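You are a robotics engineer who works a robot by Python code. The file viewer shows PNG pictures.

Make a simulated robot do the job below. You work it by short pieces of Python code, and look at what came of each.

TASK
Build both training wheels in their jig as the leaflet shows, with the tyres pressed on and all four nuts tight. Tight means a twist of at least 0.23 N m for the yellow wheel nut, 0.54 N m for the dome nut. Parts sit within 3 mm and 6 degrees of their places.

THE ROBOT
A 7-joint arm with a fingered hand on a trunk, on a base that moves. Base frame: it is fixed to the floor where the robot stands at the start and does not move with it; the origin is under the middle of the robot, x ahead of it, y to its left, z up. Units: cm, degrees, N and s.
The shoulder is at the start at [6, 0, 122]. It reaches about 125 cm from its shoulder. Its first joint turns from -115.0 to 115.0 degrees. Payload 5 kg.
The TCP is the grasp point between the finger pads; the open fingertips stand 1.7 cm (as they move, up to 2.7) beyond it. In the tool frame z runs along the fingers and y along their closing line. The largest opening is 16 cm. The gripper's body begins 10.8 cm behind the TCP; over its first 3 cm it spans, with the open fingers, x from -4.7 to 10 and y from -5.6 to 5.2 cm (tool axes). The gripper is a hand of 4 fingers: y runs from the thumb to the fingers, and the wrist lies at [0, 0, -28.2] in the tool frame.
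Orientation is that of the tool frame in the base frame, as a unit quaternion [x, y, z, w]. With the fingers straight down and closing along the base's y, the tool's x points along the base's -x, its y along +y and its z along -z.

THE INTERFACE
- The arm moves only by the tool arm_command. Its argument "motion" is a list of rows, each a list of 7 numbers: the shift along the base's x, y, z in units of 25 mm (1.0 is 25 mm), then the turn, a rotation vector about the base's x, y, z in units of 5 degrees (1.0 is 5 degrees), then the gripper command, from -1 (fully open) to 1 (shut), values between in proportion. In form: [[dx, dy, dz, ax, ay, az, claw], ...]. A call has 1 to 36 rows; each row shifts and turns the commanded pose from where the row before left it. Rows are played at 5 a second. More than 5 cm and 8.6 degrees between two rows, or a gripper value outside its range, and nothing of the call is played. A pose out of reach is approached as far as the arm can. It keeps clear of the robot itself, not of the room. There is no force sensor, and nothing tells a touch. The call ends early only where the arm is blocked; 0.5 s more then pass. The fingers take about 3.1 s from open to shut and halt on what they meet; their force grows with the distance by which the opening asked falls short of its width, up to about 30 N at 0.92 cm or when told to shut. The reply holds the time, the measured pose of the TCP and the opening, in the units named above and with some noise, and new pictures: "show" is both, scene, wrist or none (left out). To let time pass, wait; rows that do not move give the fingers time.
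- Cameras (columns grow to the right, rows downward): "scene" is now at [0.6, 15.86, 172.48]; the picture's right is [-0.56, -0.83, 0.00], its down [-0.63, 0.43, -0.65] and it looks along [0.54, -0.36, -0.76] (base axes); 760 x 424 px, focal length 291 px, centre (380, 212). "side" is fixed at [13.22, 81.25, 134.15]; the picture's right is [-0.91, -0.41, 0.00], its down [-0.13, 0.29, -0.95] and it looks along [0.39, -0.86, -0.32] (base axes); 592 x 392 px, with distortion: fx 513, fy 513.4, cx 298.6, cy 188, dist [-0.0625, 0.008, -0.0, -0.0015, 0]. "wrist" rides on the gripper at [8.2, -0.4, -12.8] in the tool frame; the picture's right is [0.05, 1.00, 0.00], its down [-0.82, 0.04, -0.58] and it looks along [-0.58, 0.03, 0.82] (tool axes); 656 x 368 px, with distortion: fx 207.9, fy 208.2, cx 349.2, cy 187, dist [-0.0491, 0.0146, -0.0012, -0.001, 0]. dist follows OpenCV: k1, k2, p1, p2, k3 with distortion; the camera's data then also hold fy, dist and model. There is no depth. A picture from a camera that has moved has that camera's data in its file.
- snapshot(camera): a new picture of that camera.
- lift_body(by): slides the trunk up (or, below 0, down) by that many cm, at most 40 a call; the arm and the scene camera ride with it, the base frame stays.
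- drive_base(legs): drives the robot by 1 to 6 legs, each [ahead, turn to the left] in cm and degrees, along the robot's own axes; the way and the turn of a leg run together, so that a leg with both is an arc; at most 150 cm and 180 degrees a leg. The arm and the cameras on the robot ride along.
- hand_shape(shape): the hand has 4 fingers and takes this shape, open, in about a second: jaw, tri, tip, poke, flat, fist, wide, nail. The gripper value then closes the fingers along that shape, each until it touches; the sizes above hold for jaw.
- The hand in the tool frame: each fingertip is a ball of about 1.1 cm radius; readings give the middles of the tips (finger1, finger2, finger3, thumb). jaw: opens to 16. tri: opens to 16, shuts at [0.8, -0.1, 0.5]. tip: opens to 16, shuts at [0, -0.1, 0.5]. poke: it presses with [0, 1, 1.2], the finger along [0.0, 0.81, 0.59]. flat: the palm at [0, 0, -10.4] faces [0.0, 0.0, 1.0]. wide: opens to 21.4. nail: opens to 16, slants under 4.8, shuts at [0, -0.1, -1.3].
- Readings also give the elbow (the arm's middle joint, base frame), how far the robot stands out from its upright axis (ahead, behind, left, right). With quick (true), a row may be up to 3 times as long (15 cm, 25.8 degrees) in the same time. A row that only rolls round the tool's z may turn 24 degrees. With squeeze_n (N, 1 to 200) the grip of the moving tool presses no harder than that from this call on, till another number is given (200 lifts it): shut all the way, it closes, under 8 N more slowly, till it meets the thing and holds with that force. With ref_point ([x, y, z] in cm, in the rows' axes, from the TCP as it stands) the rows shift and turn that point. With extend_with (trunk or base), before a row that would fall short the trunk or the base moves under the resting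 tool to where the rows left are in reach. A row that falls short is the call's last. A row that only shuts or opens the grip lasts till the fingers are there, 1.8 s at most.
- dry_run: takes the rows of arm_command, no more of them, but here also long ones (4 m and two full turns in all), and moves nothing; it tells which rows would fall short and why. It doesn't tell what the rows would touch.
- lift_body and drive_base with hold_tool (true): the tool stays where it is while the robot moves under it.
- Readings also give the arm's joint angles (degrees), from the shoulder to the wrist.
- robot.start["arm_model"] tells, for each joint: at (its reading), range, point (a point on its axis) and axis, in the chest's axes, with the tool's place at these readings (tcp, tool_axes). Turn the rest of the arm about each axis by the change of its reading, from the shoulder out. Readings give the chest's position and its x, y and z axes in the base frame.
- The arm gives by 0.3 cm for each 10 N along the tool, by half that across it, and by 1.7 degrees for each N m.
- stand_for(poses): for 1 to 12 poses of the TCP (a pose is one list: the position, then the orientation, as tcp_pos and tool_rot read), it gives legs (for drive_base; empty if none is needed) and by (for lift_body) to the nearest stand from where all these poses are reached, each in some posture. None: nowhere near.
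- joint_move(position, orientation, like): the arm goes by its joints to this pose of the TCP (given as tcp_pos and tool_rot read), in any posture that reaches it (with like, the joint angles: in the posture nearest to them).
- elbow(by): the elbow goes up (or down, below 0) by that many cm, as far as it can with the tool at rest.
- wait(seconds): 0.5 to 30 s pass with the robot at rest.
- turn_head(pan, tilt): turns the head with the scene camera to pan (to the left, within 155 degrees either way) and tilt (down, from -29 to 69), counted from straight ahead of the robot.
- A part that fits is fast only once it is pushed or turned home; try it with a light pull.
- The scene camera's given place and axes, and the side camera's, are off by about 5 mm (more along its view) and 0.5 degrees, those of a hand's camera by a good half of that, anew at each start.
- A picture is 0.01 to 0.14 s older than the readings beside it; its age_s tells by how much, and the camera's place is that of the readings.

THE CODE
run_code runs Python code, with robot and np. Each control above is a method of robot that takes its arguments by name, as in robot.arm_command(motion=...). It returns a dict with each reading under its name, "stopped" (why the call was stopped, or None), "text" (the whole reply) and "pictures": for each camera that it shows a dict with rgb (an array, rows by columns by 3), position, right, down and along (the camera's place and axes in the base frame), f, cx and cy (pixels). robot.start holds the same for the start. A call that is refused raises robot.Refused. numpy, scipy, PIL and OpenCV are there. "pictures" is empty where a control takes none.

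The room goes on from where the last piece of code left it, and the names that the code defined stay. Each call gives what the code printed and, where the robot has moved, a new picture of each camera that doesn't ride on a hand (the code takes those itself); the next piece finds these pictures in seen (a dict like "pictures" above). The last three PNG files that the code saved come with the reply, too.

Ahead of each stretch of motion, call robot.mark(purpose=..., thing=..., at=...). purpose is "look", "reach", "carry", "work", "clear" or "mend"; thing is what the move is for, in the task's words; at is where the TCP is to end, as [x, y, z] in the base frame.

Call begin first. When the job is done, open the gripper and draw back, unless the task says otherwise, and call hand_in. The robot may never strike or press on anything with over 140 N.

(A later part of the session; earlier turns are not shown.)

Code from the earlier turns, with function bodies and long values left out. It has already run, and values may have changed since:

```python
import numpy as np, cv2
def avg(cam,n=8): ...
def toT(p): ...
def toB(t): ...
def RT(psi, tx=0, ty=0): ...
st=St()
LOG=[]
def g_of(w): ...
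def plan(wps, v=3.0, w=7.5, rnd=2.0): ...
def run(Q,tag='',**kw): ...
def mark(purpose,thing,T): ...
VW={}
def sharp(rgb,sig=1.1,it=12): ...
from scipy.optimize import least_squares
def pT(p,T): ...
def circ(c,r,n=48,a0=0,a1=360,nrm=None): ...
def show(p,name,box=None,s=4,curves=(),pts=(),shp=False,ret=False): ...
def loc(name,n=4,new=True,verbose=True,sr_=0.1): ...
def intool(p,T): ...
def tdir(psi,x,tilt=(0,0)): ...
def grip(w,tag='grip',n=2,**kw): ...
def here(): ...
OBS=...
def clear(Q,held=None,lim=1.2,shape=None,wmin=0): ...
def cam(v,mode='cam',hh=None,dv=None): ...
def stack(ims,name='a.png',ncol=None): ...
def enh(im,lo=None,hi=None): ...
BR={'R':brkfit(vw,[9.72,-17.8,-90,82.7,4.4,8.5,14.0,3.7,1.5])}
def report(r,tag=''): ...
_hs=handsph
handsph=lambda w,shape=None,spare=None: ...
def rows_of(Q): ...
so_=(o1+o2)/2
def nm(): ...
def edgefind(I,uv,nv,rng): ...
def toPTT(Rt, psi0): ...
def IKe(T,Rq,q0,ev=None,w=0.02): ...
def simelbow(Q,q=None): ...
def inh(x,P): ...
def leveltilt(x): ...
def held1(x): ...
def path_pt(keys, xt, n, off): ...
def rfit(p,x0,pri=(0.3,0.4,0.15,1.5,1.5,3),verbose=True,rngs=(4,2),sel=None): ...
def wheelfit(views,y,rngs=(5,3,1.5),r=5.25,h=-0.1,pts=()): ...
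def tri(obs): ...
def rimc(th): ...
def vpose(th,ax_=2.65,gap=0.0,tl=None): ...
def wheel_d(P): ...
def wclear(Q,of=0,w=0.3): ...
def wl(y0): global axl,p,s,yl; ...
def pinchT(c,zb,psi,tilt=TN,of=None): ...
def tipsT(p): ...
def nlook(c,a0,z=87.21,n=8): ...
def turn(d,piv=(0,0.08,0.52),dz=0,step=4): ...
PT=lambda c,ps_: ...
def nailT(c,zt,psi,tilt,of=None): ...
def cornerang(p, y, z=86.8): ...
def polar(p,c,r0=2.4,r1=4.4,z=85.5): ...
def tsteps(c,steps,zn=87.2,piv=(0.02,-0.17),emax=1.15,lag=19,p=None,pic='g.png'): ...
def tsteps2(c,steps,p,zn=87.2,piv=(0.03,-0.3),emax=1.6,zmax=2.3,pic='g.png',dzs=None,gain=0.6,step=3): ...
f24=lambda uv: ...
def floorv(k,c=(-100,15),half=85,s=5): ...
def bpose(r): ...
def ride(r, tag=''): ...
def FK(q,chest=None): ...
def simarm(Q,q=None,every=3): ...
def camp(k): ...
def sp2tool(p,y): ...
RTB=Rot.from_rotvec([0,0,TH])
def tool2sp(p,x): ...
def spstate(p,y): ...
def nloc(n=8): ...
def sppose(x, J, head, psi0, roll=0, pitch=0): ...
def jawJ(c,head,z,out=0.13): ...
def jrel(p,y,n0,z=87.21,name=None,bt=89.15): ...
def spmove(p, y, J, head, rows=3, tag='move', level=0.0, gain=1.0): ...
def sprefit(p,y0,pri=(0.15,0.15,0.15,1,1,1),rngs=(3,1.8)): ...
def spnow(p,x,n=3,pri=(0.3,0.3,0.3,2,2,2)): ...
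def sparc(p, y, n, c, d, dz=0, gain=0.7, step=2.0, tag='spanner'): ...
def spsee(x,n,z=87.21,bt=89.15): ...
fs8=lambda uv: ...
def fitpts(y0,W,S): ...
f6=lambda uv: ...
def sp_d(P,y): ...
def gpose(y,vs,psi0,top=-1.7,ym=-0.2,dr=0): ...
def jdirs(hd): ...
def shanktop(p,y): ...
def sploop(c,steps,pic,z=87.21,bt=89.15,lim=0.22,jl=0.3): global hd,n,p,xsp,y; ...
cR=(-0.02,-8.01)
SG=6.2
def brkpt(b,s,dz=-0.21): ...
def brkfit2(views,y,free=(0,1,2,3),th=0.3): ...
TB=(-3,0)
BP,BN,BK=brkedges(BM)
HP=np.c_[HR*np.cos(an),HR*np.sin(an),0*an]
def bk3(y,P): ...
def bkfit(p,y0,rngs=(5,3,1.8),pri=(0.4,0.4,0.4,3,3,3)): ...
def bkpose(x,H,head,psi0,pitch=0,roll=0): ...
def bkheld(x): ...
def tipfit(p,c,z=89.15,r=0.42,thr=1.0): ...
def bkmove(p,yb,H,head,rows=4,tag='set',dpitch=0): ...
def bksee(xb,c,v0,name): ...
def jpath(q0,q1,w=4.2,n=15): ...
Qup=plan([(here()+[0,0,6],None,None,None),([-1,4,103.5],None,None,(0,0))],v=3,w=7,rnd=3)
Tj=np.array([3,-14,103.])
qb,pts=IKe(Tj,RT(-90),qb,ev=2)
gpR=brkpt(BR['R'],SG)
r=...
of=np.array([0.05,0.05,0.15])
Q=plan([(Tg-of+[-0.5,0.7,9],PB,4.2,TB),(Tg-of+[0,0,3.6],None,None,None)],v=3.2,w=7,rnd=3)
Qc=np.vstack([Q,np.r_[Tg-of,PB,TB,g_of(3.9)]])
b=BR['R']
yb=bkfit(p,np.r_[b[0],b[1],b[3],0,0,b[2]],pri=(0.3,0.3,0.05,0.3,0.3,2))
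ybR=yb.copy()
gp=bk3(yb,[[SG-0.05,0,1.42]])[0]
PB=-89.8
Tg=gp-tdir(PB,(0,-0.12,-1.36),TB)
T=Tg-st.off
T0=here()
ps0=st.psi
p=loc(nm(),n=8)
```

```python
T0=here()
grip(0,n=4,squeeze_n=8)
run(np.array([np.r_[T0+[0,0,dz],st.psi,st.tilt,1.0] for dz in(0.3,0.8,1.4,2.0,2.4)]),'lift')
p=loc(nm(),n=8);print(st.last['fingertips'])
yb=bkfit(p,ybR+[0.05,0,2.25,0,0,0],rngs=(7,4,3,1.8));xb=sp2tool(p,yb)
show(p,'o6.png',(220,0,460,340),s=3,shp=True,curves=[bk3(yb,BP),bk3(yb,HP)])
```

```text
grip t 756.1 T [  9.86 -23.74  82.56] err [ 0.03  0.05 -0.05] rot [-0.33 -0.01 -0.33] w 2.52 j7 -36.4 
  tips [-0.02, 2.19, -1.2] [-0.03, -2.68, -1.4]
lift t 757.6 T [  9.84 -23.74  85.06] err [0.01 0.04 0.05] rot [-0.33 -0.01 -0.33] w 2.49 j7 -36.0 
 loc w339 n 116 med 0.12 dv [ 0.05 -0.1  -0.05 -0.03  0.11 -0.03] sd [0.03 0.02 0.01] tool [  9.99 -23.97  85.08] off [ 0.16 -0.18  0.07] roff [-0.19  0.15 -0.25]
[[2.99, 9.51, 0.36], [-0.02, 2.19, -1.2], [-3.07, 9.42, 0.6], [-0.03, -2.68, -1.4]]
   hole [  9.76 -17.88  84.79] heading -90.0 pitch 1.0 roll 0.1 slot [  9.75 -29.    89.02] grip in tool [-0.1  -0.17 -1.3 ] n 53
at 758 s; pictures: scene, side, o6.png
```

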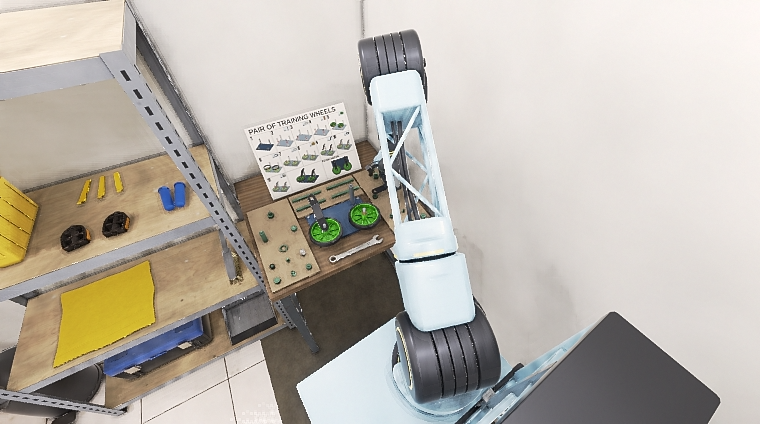

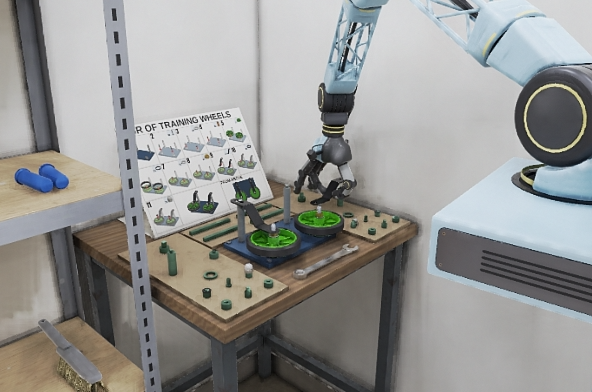

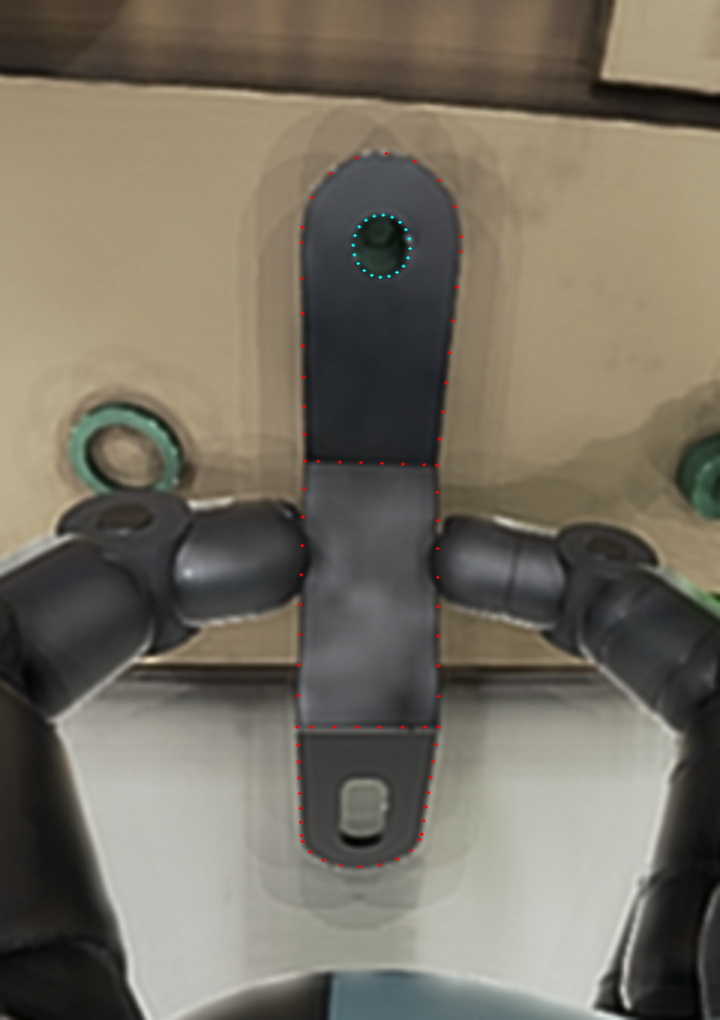

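```python
OBS.pop('brkR',None);_hsph=handsph
def clearS(Q,of=0,held=None,w=2.9,lim=1.5,spare=True):
    global handsph
    keep=handsph;handsph=lambda w_,shape=None,sp=None:_hs(w,shape,spare)
    Qc=np.array(Q).copy();Qc[:,:3]+=of
    try: return clear(Qc,held=held,lim=lim)
    finally: handsph=keep
of=np.array([0.05,0.05,0.1]);T,ps,tl=bkpose(xb,[cR[0],cR[1],90.2],0,0,pitch=0.5);print(T,ps,tl)
Q=plan([(here()+[-0.5,0.5,6],st.psi+5,None,None),(T-of+[0,-5,4.8],ps-25,None,tl),(T-of+[0,0,3],ps,None,None),(T-of,None,None,None)],v=2.4,w=6,rnd=2.5);Q[:,6]=1
clearS(Q,of,bkheld(xb));print(simelbow(Q))
d=robot.dry_run(motion=rows_of(Q))['text'];print(d)
if 'every row' in d:
    mark('carry','right bracket',T+[0,0,-2.8]);run(Q,'carry')
    p,yb,xb,ct=bksee(xb,cR,-8,'o7.png')
```

```text
[ 6.06 -7.78 90.44] -0.0645431937502753 (np.float64(-2.71355625832194), np.float64(0.2732734996108779))
  clear: {'wheelR': (1.05, '0%', [-3.0, 10.0, 0.0]), 'postR': (0.52, '46%', [3.0, 10.0, 0.0]), 'brkLj': (1.16, '98%', [-3.0, 12.0, -1.0]), 'boltR': (1.17, '98%', 'held')}
(array([-7.3, -7.1, -6.8, -6.7, -6.7, -6.7, -6.8, -6.8, -6.8, -6.8, -6.8, -6.8, -6.8, -6.8, -6.8, -6.8, -6.8, -7. , -7.1]), array([ 26.,  45.,  11., 103.,  -9.,  34., -96.]))
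every row is in reach
fingertips at the last pose, as now bent (base frame): [[62.9, -21.3, 90.4], [63.4, -29.3, 91.7], [68.6, -23.3, 90.3], [61.9, -33.9, 91.6]]
carry t 761.9 T [ 5.92 -7.65 90.33] err [-0.09  0.17 -0.01] rot [ 0.02  0.06 -0.19] w 2.49 j7 -96.1 
   hole [-0.03 -8.03 90.04] heading 0.1 pitch 0.5 roll 0.3 slot [11.13 -8.04 94.18] grip in tool [-0.09 -0.18 -1.29] n 47
   tip [-0. -8.] r 0.39 n 24
   off [ 0.05  0.04 -0.06] [-0.02, 2.19, -1.2] [-0.03, -2.68, -1.4]
at 762 s; pictures: scene, side, o7.png
```

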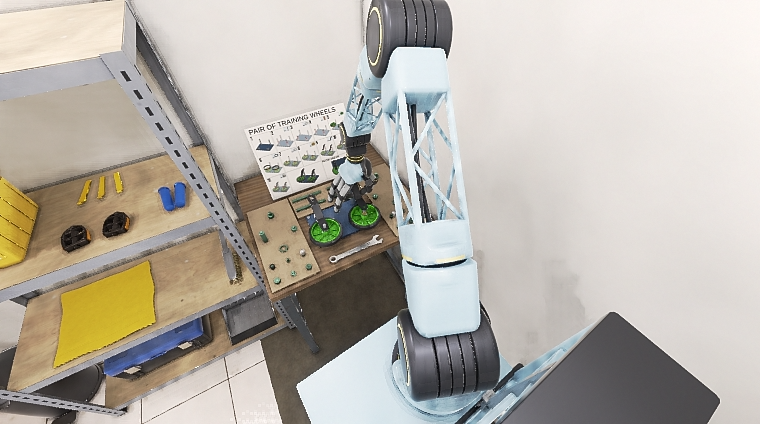

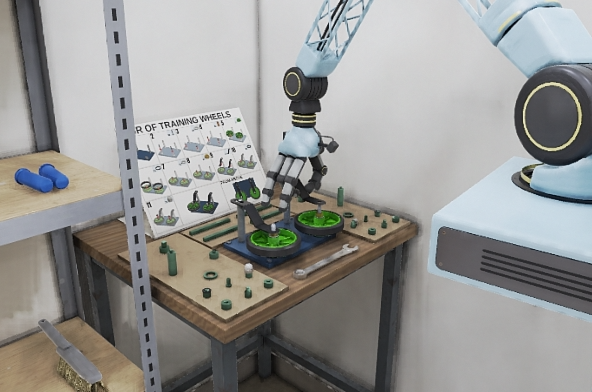

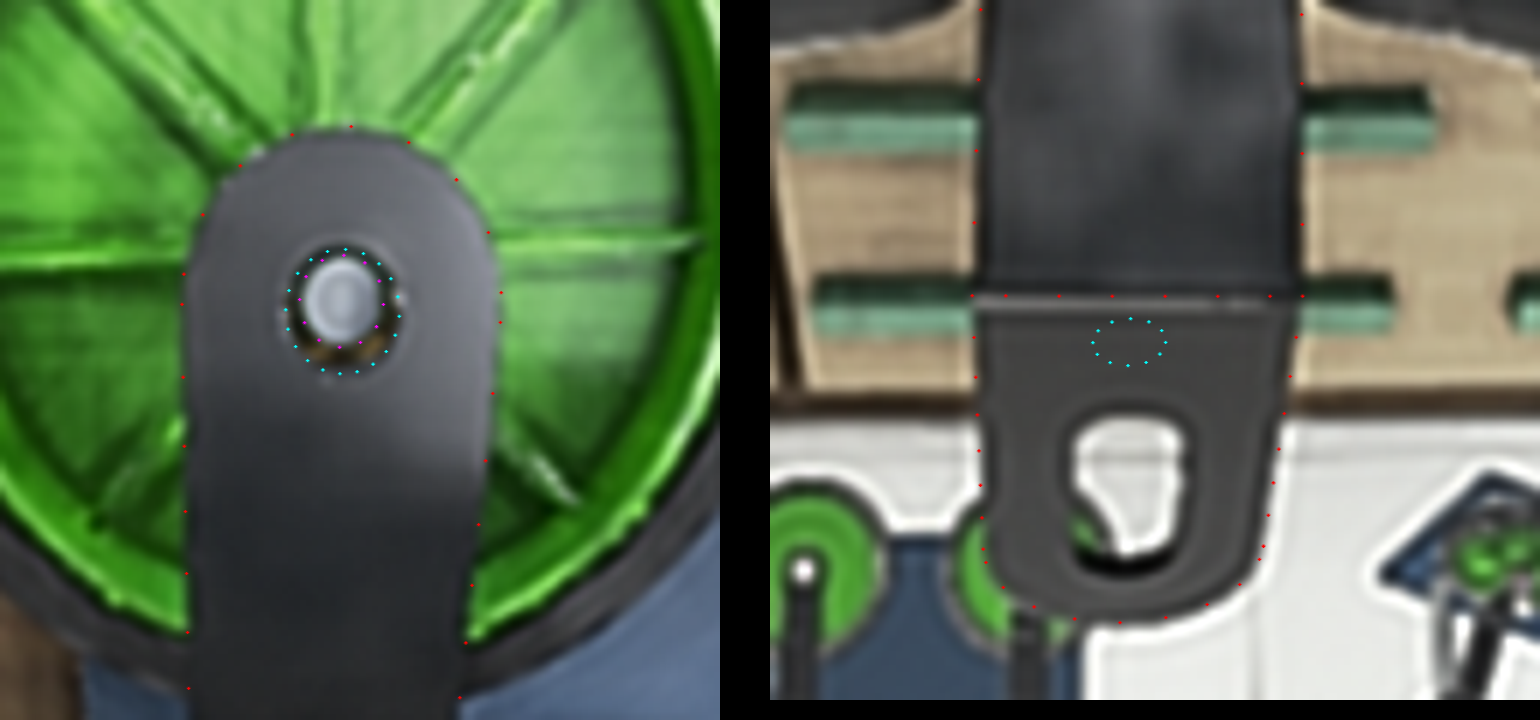

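```python
bkmove(p,yb,[ct[0],ct[1],88.8],0.1)
p,yb,xb2,ct=bksee(xb,ct,-8,'o8.png')
```

```text
set t 763.1 T [ 6.27 -7.65 89.13] err [0.23 0.14 0.04] rot [ 0.02  0.06 -0.21] w 2.49 j7 -95.8 
   hole [ 0.07 -7.93 89.13] heading 0.1 pitch -2.4 roll 0.4 slot [11.42 -7.94 92.69] grip in tool [-0.12 -0.17 -1.29] n 47
   tip [-0.02 -7.98] r 0.40 n 24
   off [ 0.16  0.1  -0.03] [-0.02, 2.19, -1.2] [-0.03, -2.68, -1.4]
at 763 s; pictures: scene, side, o8.png
```

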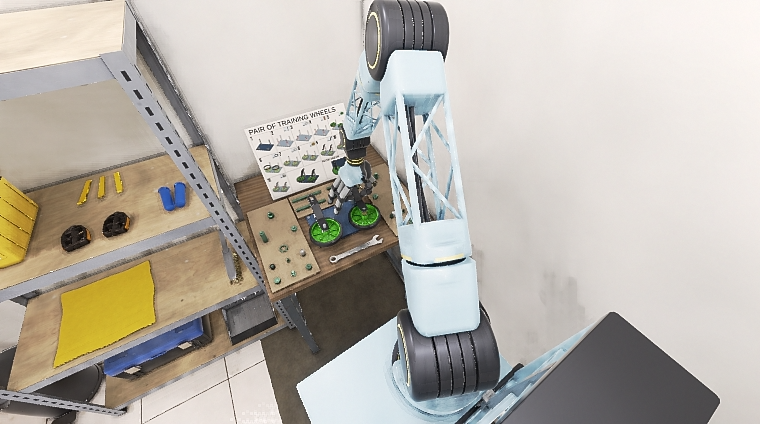

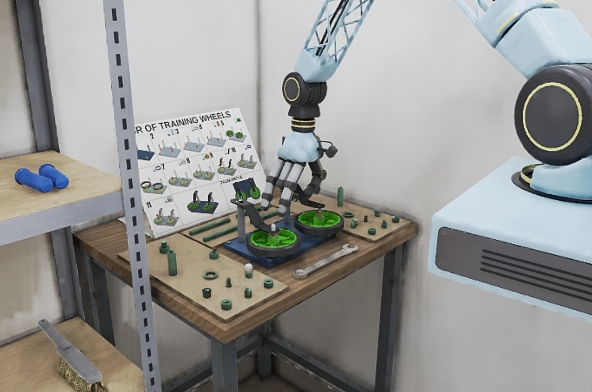

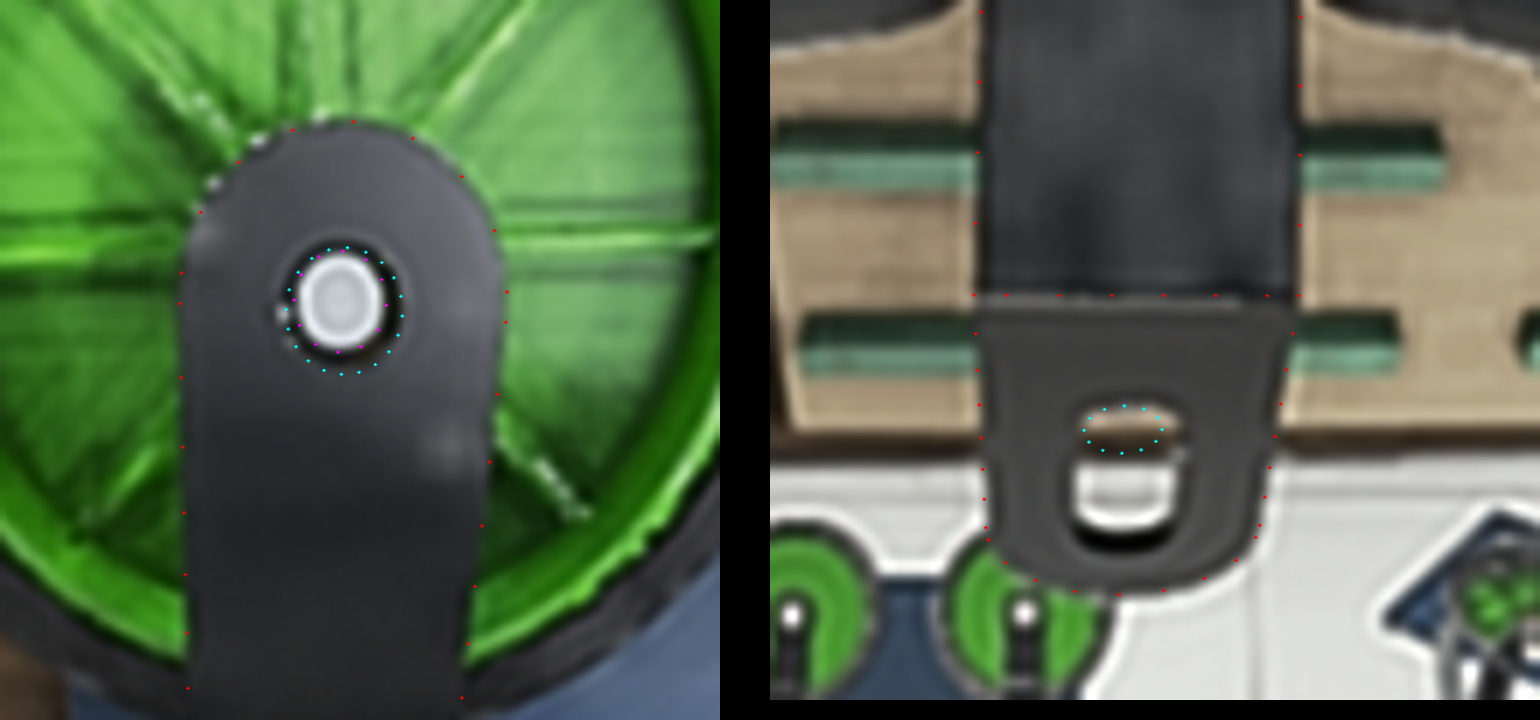

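```python
bkmove(p,yb,yb[:3]+[-0.16,-0.07,-0.25],0.1,rows=3)
p,yb,xb2,ct=bksee(xb2,ct,-8,'o9.png')
```

```text
set t 764.1 T [ 5.91 -7.91 88.86] err [ 0.03 -0.05  0.02] rot [ 0.04 -0.05 -0.21] w 1.89 j7 -96.0 
   hole [-0.07 -7.72 88.4 ] heading -6.3 pitch -2.1 roll -15.9 slot [11.31 -7.87 91.87] grip in tool [-0.2  -0.15 -0.69] n 42
   tip [-0.08 -7.76] r 0.40 n 16
   off [0.11 0.04 0.06] [-0.01, 1.8, -1.24] [-0.03, -2.32, -1.53]
at 764 s; pictures: scene, side, o9.png
```

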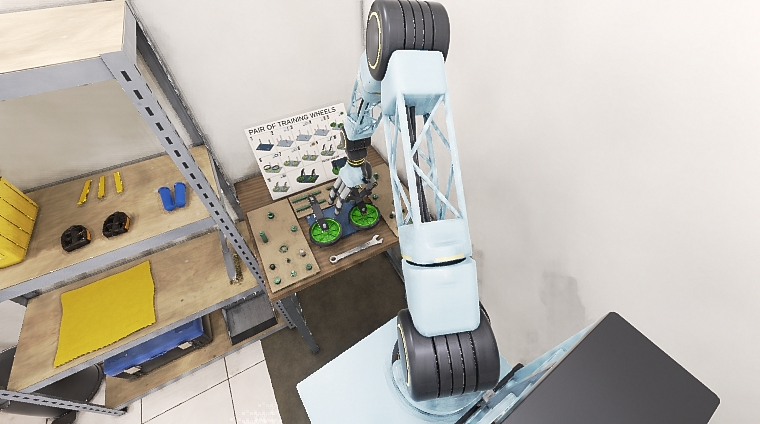

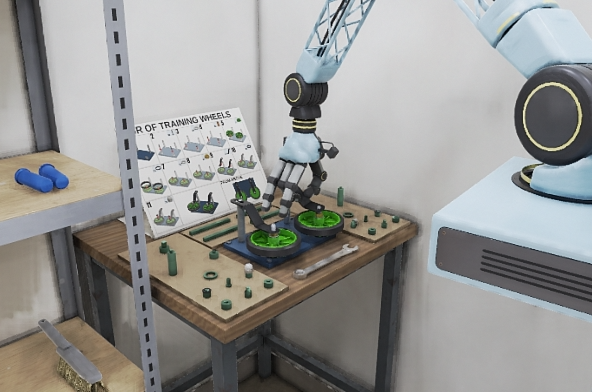

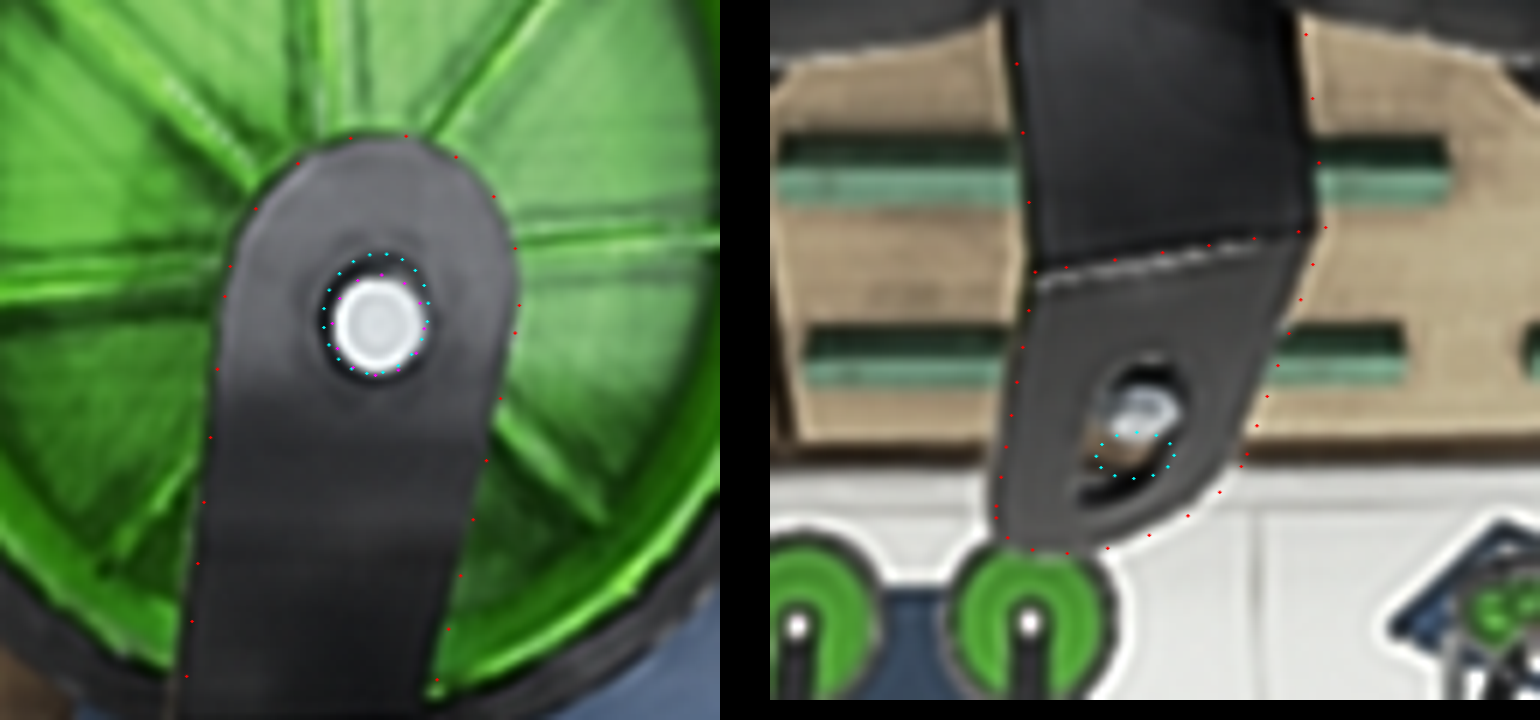

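```python
mark('clear','right bracket',here()+[0,0,6])
T0=here();run(np.array([np.r_[T0+[0,0,-dz],st.psi,st.tilt,g_of(4.3)] for dz in(0.2,0.4,0.4,0.4)]),'release')
p=loc(nm(),n=8,verbose=False);yb=bkfit(p,np.r_[0,-8,87.52,0,0,0]);ct=tipfit(p,cR);s=avg('side',6)
yw,ax=wheelfit([(p,np.zeros(2),0.7,3,1.5),(s,so_,1.5,10,0.6)],[0,-8,85.9,0,0])
stack([show(p,'',(290,30,410,150),s=6,shp=True,ret=True,curves=[bk3(yb,BP),bk3(yb,HP),circ([ct[0],ct[1],89.15],0.42,12)[0]]),show(p,'',(290,200,400,300),s=7,shp=True,ret=True,curves=[bk3(yb,BP),circ([11.19,-8,92.1],0.4,12)[0]])],'p1.png')
```

```text
release t 765.4 T [ 5.8  -7.86 88.42] err [-0.07  0.   -0.02] rot [ 0.02  0.06 -0.21] w 4.65 j7 -95.9 
   hole [ 0.06 -7.95 87.4 ] heading 0.0 pitch 0.6 roll 0.2 slot [11.2  -7.97 91.56] grip in tool [-0.35 -0.06 -0.55] n 52
   tip [-0.02 -7.96] r 0.40 n 22
  rim [-0.12 -7.92 85.87  0.12 -1.1 ] axis [-0.02 -0.    1.  ] lean 1.1 n [62, 78] 115 head bottom [-0.06 -7.91 82.52] nut mid [-0.14 -7.92 86.84]
at 765 s; pictures: scene, side, p1.png
```

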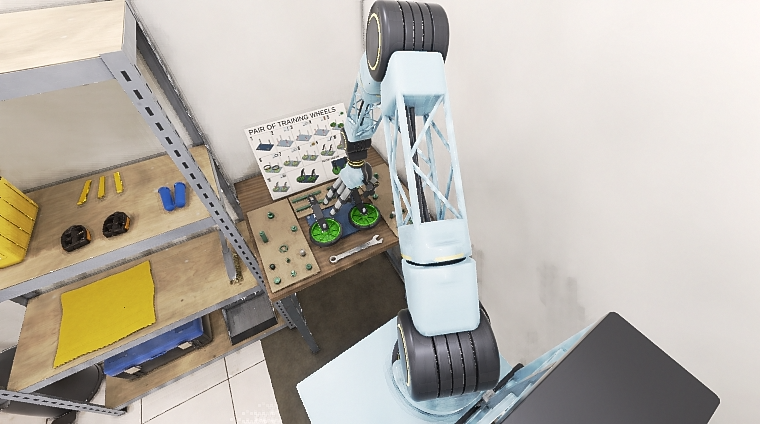

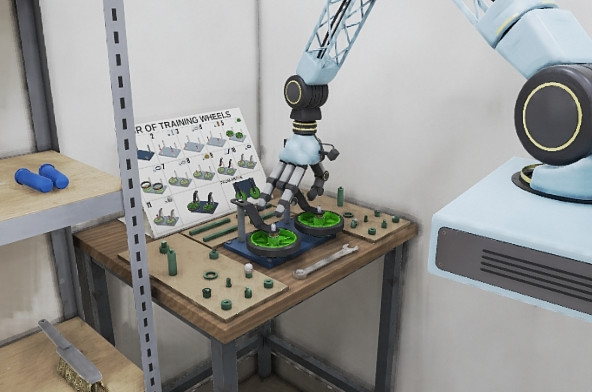

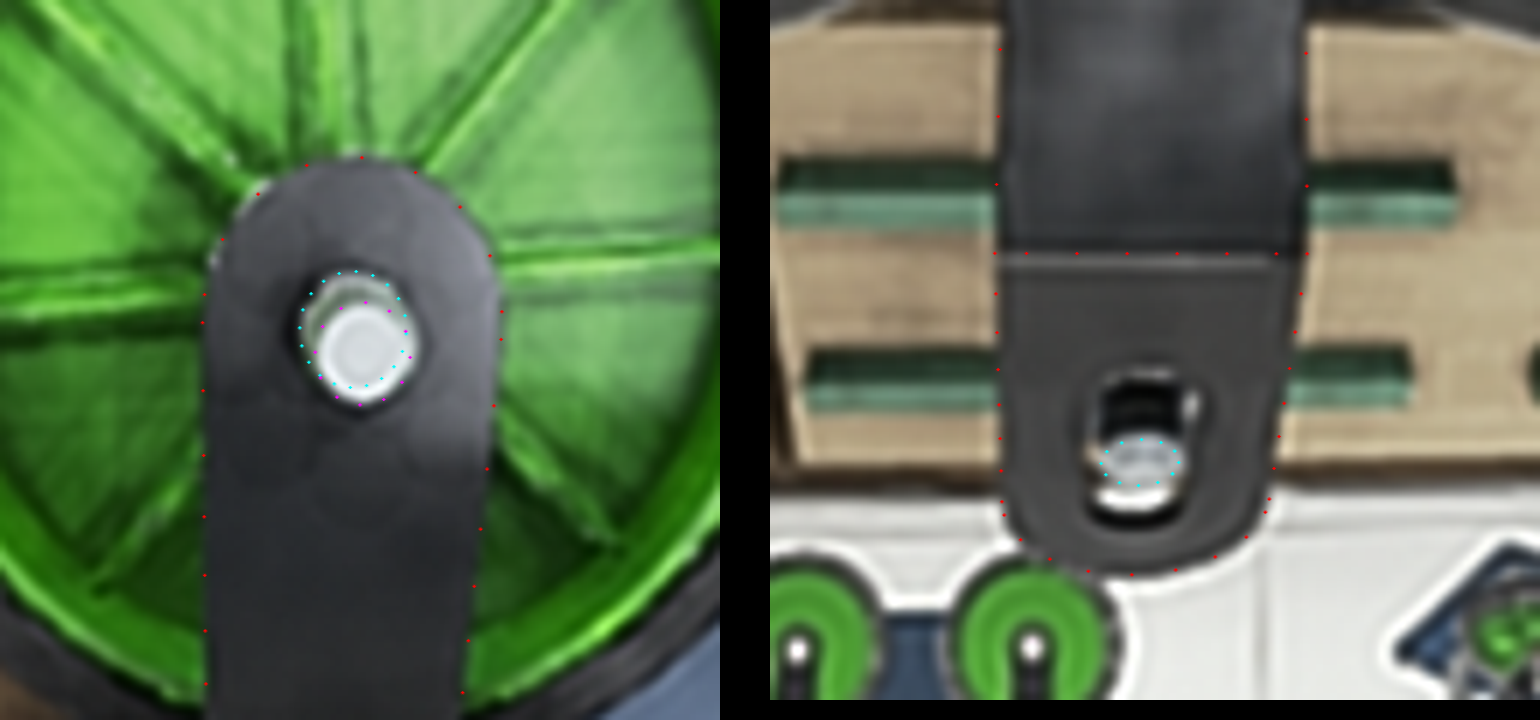

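```python
OBS['brkRj']=('brk',np.array([0.03,-7.98,0,87.48,4.46,8.64,14.17,4.04,1.5]))
for i,l in enumerate(LOG[:150]):
    r=l[4]
    if r.get('shape') in('nail','tip'):
        f=r['fingertips'];q=toPTT((RTB.inv()*l[2]).as_matrix(),-90)
        print(i,l[0][:9].ljust(9),toT(l[1]).round(2),q.round(0),'wc %.1f'%(8*(1-l[3])),'sep %.2f'%(f[1][1]-f[3][1]),'dz %.2f'%(r['tcp_pos'][2]-l[1][2]))
def bestviews(X,n=4):
    o=[]
    for k,q in VW.items():
        try: pp=cam(k)
        except Exception: continue
        d=toB(np.array(X,float))-pp['position'];z=d@pp['along']
        if z<3: continue
        uv=pT(pp,X)[0]
        if 20<uv[0]<636 and 15<uv[1]<250 and np.linalg.norm(d)/z<1.7: o.append((round(z,1),k,uv.round()))
    return sorted(o,key=lambda a:a[0])[:n]
print(bestviews([-3,-29.8,82.4],8));print(bestviews([-3,29.8,82.4],8))
```

```text
0 tip       [-16.18 -24.37 108.63] [19. -0. -0.] wc 16.0 sep 18.23 dz 0.02
1 way       [ -1.05 -15.39 101.  ] [-0.  0. -0.] wc 5.0 sep 7.27 dz 0.00
2 wait      [ -1.05 -15.39 101.  ] [-0.  0. -0.] wc 5.0 sep 7.30 dz 0.01
3 way2      [  1.93 -20.4   96.5 ] [-50.  -0.  -0.] wc 4.5 sep 6.91 dz -0.13
4 hover     [  3.92 -24.5   91.  ] [-90.   0.   0.] wc 4.0 sep 6.39 dz -0.02
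5 down      [  3.33 -23.97  86.34] [-90.   0.   0.] wc 3.0 sep 5.04 dz -0.02
6 grip      [  3.33 -23.97  86.34] [-90.   0.   0.] wc 0.0 sep 2.62 dz -0.03
7 lift      [  3.33 -23.97  89.84] [-90.   0.   0.] wc 0.0 sep 2.62 dz -0.13
8 carry     [ 0.29 -7.8  89.5 ] [30.  0.  0.] wc 0.0 sep 2.62 dz -0.33
9 above     [ 0.13 -7.93 88.87] [-30.  -2.   0.] wc 0.0 sep 2.62 dz -0.08
10 insert    [ 0.16 -7.93 87.72] [-30.  -2.   0.] wc 0.0 sep 2.35 dz 0.01
11 ease      [ 0.14 -7.78 88.12] [-30.  -2.   0.] wc 0.0 sep 2.35 dz -0.13
12 insert    [ 0.18 -7.7  87.27] [-30.  -2.   0.] wc 0.0 sep 2.38 dz -0.02
13 home      [ 0.14 -7.73 87.02] [-30.  -2.   0.] wc 0.0 sep 2.38 dz 0.03
14 grip      [ 0.14 -7.73 87.02] [-30.  -2.   0.] wc 3.5 sep 5.80 dz -0.13
15 up        [ 0.3   1.01 93.5 ] [-0.  0. -0.] wc 3.5 sep 5.80 dz 0.02
16 hover     [ 2.93 24.38 90.49] [30.  0.  0.] wc 3.2 sep 5.60 dz -0.12
17 down      [ 2.98 24.28 86.46] [30.  0.  0.] wc 2.8 sep 5.12 dz 0.00
18 grip      [ 2.98 24.28 86.46] [30.  0.  0.] wc 0.0 sep 2.84 dz -0.02
19 lift      [ 2.98 24.28 89.96] [30.  0.  0.] wc 0.0 sep 2.84 dz -0.16
20 carry     [ 0.03  7.9  88.86] [30. -5. -1.] wc 0.0 sep 2.84 dz -0.02
21 insert    [-0.11  7.86 88.16] [30. -5. -1.] wc 0.0 sep 2.79 dz 0.14
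22 insert    [-0.07  7.9  87.56] [30. -5. -1.] wc 0.0 sep 2.72 dz 0.43
23 ease      [ 0.01  7.97 88.28] [30. -5. -1.] wc 0.0 sep 2.77 dz -0.03
24 shift     [ 0.21  7.99 88.28] [30. -5. -1.] wc 0.0 sep 2.77 dz -0.01
25 insert    [ 0.16  7.97 87.78] [30. -5. -1.] wc 0.0 sep 2.77 dz 0.29
26 slide     [ 0.16  7.79 87.81] [30. -5. -1.] wc 0.0 sep 2.77 dz 0.12
27 insert    [ 0.14  7.82 87.51] [30. -5. -1.] wc 0.0 sep 2.71 dz 0.28
28 ease      [ 0.08  7.82 88.13] [30. -5. -1.] wc 0.0 sep 2.77 dz -0.17
29 shift     [-0.01  7.76 88.08] [30. -5. -1.] wc 0.0 sep 2.77 dz -0.03
30 ease      [ 0.02  7.9  88.32] [30. -3.  2.] wc 0.0 sep 2.77 dz 0.12
31 shift     [ 0.31  8.07 88.32] [30. -3.  2.] wc 0.0 sep 2.77 dz 0.02
32 lower     [ 0.29  8.1  88.1 ] [30. -3.  2.] wc 0.0 sep 2.77 dz -0.04
33 lower     [ 0.21  8.05 87.75] [30. -3.  2.] wc 0.0 sep 2.80 dz 0.32
34 ease      [ 0.21  8.05 88.25] [30. -3.  2.] wc 0.0 sep 2.72 dz -0.06
35 trim      [ 0.17  7.99 88.21] [30. -3.  2.] wc 0.0 sep 2.72 dz 0.18
36 lower     [ 0.17  7.99 87.71] [30. -3.  2.] wc 0.0 sep 2.72 dz 0.21
37 wiggle    [ 0.11  7.97 87.56] [30. -3.  2.] wc 0.0 sep 2.72 dz -0.13
38 home      [ 0.08  7.94 87.26] [30. -3.  2.] wc 0.0 sep 2.72 dz 0.11
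39 grip      [ 0.08  7.94 87.26] [30. -3.  2.] wc 3.0 sep 5.35 dz 0.17
40 up        [ 2.5 14.  94. ] [30.  0.  0.] wc 3.0 sep 5.35 dz 0.10
41 nail      [ 2.5 14.  94. ] [30.  0.  0.] wc 16.0 sep 18.00 dz 0.05
42 way       [ 4.3 19.  90. ] [30.  0.  0.] wc 3.1 sep 5.81 dz 0.07
43 down      [ 4.83 19.68 82.02] [ 9.  0. -0.] wc 3.1 sep 5.46 dz 0.07
44 touch     [ 4.86 19.66 80.92] [ 9.  0. -0.] wc 3.1 sep 5.46 dz 0.04
45 touch     [ 4.86 19.69 80.67] [ 9.  0. -0.] wc 3.1 sep 5.33 dz 0.23
46 grip      [ 4.86 19.69 80.67] [ 9.  0. -0.] wc 0.0 sep 3.68 dz 0.25
47 lift      [ 4.86 19.69 85.47] [ 9.  0. -0.] wc 0.0 sep 3.68 dz 0.10
48 carry     [-0.12  8.14 89.59] [ 9.  0. -0.] wc 0.0 sep 3.68 dz -0.01
49 lower     [-0.13  8.16 88.34] [ 9.  0. -0.] wc 0.0 sep 3.68 dz -0.08
50 slide     [-0.04  8.21 83.69] [-17.  -0.  -0.] wc 0.0 sep 3.68 dz -0.01
51 grip      [-0.04  8.21 83.69] [-17.  -0.  -0.] wc 3.2 sep 5.55 dz -0.04
52 reach     [  2.61 -20.2   82.  ] [-211.   -0.   -0.] wc 3.1 sep 5.55 dz -0.08
53 touch     [  2.83 -20.24  80.75] [-211.   -0.   -0.] wc 3.1 sep 5.51 dz 0.05
54 pinch+lif [  2.83 -20.24  85.55] [-211.   -0.   -0.] wc 0.0 sep 1.86 dz -0.01
55 touch     [  2.64 -20.17  80.64] [-211.   -0.   -0.] wc 3.1 sep 5.38 dz 0.12
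56 grip      [  2.64 -20.17  80.64] [-211.   -0.   -0.] wc 0.0 sep 4.16 dz 0.12
57 grip      [  2.64 -20.17  80.64] [-211.   -0.   -0.] wc 0.0 sep 3.55 dz 0.09
58 lift      [  2.64 -20.17  85.44] [-211.   -0.   -0.] wc 0.0 sep 3.55 dz -0.08
59 carry     [ 0.3  -8.13 89.47] [-165.   -0.   -0.] wc 0.0 sep 3.55 dz -0.19
60 lower     [ 0.24 -8.08 88.32] [-165.   -0.   -0.] wc 0.0 sep 3.55 dz -0.18
61 slide     [ 0.35 -8.02 83.69] [-163.   -0.   -0.] wc 0.0 sep 3.74 dz -0.00
62 grip      [ 0.35 -8.02 83.69] [-163.   -0.   -0.] wc 3.2 sep 5.49 dz -0.00
63 to bolt   [ 0.75 -7.62 86.73] [-163.   -0.   -0.] wc 3.2 sep 5.49 dz -0.04
64 grip      [ 0.75 -7.62 86.73] [-163.   -0.   -0.] wc 0.0 sep 3.04 dz -0.08
65 upright   [ 0.13 -8.15 86.43] [-163.   -0.   -0.] wc 0.0 sep 2.62 dz 0.02
66 grip      [ 0.13 -8.15 86.43] [-163.   -0.   -0.] wc 3.0 sep 5.35 dz 0.04
67 up        [ -1.5 -14.   93.5] [-160.    0.   -0.] wc 3.0 sep 5.35 dz 0.13
133 shape     [  3.  -21.   94.8] [-8. -2. -2.] wc 16.0 sep 17.96 dz -0.05
134 reach     [  4.71 -24.07  88.48] [-20.  -1.  -2.] wc 3.0 sep 5.53 dz 0.11
135 reach     [  5.01 -25.82  82.18] [-20.  -1.  -2.] wc 3.0 sep 5.32 dz -0.02
136 touch     [  5.05 -25.86  80.66] [-20.  -1.  -2.] wc 3.0 sep 5.32 dz 0.14
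137 grip      [  5.05 -25.86  80.66] [-20.  -1.  -2.] wc 0.0 sep 3.67 dz 0.11
138 lift      [  5.05 -25.86  85.46] [-20.  -1.  -2.] wc 0.0 sep 3.67 dz 0.08
139 carry     [ 0.1  -7.47 89.64] [-20.  -1.  -2.] wc 0.0 sep 3.67 dz 0.14
140 lower     [-0.03 -7.72 88.14] [-20.  -1.  -2.] wc 0.0 sep 3.67 dz -0.08
141 slide     [ 0.04 -7.65 87.64] [-20.  -1.  -2.] wc 0.0 sep 3.67 dz -0.16
142 grip      [ 0.04 -7.65 87.64] [-20.  -1.  -2.] wc 3.0 sep 5.30 dz -0.14
143 reach     [ 4.35 28.01 82.15] [23. -0. -1.] wc 3.0 sep 5.30 dz -0.11
144 touch     [ 4.39 27.81 80.68] [23. -0. -1.] wc 3.0 sep 5.24 dz 0.07
145 grip      [ 4.39 27.81 80.68] [23. -0. -1.] wc 0.0 sep 3.82 dz 0.06
146 lift      [ 4.39 27.81 85.48] [23. -0. -1.] wc 0.0 sep 3.82 dz -0.20
147 carry     [-0.27  8.2  89.6 ] [50.  0. -1.] wc 0.0 sep 3.82 dz -0.13
148 lower     [-0.2   8.12 88.24] [50.  0. -1.] wc 0.0 sep 3.82 dz -0.19
149 slide     [-0.2   8.18 87.14] [50.  0. -1.] wc 0.0 sep 3.82 dz -0.17
[(np.float64(9.5), 'w116', array([217.,  78.])), (np.float64(10.0), 'w113', array([199.,  32.])), (np.float64(10.6), 'w115', array([228.,  74.])), (np.float64(10.7), 'w112', array([252.,  48.])), (np.float64(11.8), 'w110', array([245.,  46.])), (np.float64(11.8), 'w111', array([246.,  47.])), (np.float64(13.3), 'w117', array([254.,  66.])), (np.float64(13.9), 'w50', array([507., 195.]))]
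[(np.float64(10.1), 'w122', array([447.,  97.])), (np.float64(10.6), 'w40', array([563., 103.])), (np.float64(10.6), 'w41', array([563., 103.])), (np.float64(10.6), 'w42', array([561., 105.])), (np.float64(11.1), 'w121', array([432.,  89.])), (np.float64(11.6), 'w39', array([544., 100.])), (np.float64(13.1), 'w68', array([351.,  87.])), (np.float64(13.1), 'w69', array([351.,  86.]))]
at 765 s; pictures: none, as the robot has not moved
```

```python
def crop(k,X,hw=22,s=9,curves=()):
    q=cam(k);uv=pT(q,X)[0];im=show(dict(q,rgb=enh(sharp(q['rgb']),0,170)),'',(uv[0]-hw,uv[1]-hw,uv[0]+hw,uv[1]+hw),s=s,ret=True,curves=curves);cv2.putText(im,k+str(toT(q['position']).round(0)),(3,14),0,0.5,(255,255,255),1);return im
ims=[crop(k,[-3,-29.8,82.2]) for k in['w116','w113','w115','w112']]+[crop(k,[-3,29.8,82.2]) for k in['w122','w40','w121','w68']]
vR=bestviews([-1.74,-19.74,82],4);vL=bestviews([-3.13,18.54,83.2],4)
ims+=[crop(v[1],[-1.74,-19.74,82],hw=30,s=6.6) for v in vR]+[crop(v[1],[-3.13,18.54,83],hw=30,s=6.6) for v in vL]
stack(ims,'p2.png',4)
```

```text
at 765 s; pictures: p2.png
```

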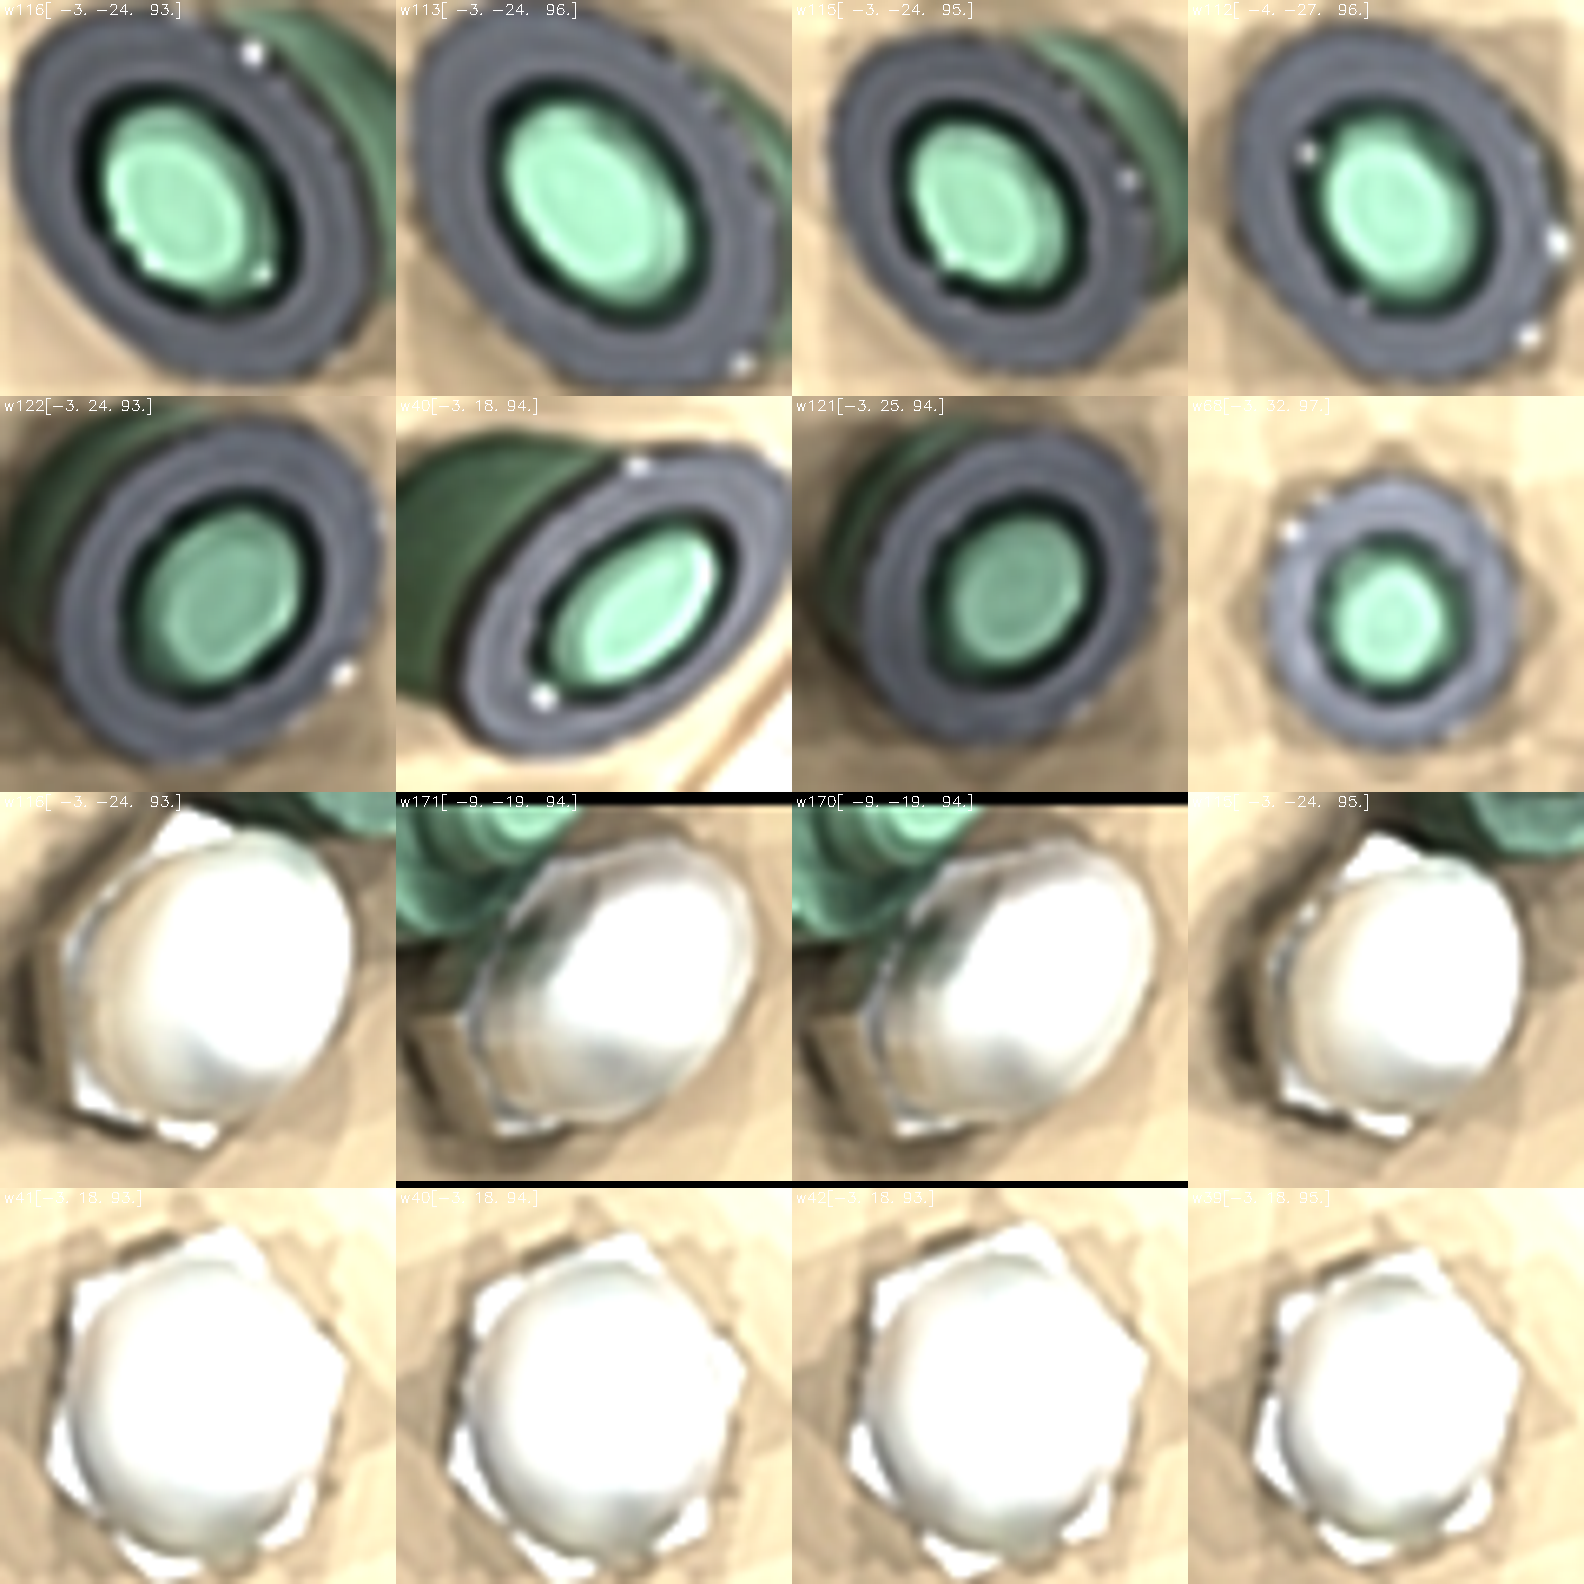

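```python
def ringfit(views,c,z,r,ch,sign=1,free=(0,1,2,3),sel=None,rngs=(3,1.5),th=0.0):
    y=np.array([c[0],c[1],z,r],float);an=np.linspace(0,2*np.pi,36,endpoint=False);N=np.c_[np.cos(an),np.sin(an),0*an];free=list(free)
    for rng in rngs:
        D=[]
        for q in views:
            C=toT(q['position']);fc=(((C-y[:3]-y[3]*N)*N).sum(1)>0);dz=np.outer(fc,[0,0,-th]);P=y[:3]+y[3]*N+dz;uv=pT(q,P);tn=pT(q,P+0.02*np.cross([0,0,1],N))-uv;nv=np.c_[tn[:,1],-tn[:,0]];nv/=np.linalg.norm(nv,axis=1)[:,None];nv*=np.sign(((pT(q,P+0.02*N)-uv)*nv).sum(1))[:,None]
            d,ok=edgefind(np.ascontiguousarray(sign*ch(np.asarray(q['rgb'],np.float32))),uv,nv,rng)
            if sel=='far': ok&=~fc
            if sel=='near': ok&=fc
            D.append((q,dz,uv+nv*d[:,None],nv,ok))
        def full(z): w=y.copy();w[free]=z;return w
        so=least_squares(lambda z:np.concatenate([((pT(q,full(z)[:3]+full(z)[3]*N+dz)-E)*nv).sum(1)[ok] for q,dz,E,nv,ok in D]),y[free],loss='cauchy',f_scale=.4,x_scale=.05);y=full(so.x)
    print('   ring',y.round(2),'n',(abs(so.fun)<.6).sum(),len(so.fun));return y
chB=lambda I:600*(I[...,2]-0.5*I[...,0]-0.5*I[...,1])/(I.mean(2)+40)
chG=lambda I:I[...,1]*1.5
WS={}
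for sd_,ks,sg in(('R',['w116','w113','w115','w112','w117','w50','w337','w338'],-1),('L',['w122','w40','w121','w68','w39'],1)):
    vs=[cam(k) for k in ks];vs=[q for q in vs if (lambda uv:20<uv[0]<636 and 15<uv[1]<250)(pT(q,[-3,29.8*sg,82.3])[0])]
    o=ringfit(vs,(-3,29.8*sg),82.3,0.9,chB,sel='far');i=ringfit(vs,o,o[2],0.53,chB,sign=-1,sel='far');pn=ringfit(vs,o,82.5,0.35,chG,sel='far');WS[sd_]=o
    ims+=[]
ims=[]
for k,sd_ in(('w116','R'),('w115','R'),('w122','L'),('w40','L')):
    o=WS[sd_];ims.append(crop(k,[o[0],o[1],81.9],hw=36,s=7,curves=[circ(o[:3],o[3],30)[0],circ([o[0],o[1],80.99],0.9,30)[0],circ([o[0],o[1],o[2]-0.2],o[3],30)[0]]))
stack(ims,'p3.png',2)
```

```text
ring [ -3.01 -29.77  82.33   0.87] n 93 109
   ring [ -3.01 -29.69  82.48   0.5 ] n 89 91
   ring [ -3.03 -29.74  82.39   0.42] n 80 109
   ring [-3.03 29.74 82.37  0.9 ] n 75 96
   ring [-3.02 29.74 82.43  0.52] n 73 89
   ring [-3.03 29.73 82.49  0.41] n 72 92
at 765 s; pictures: p3.png
```

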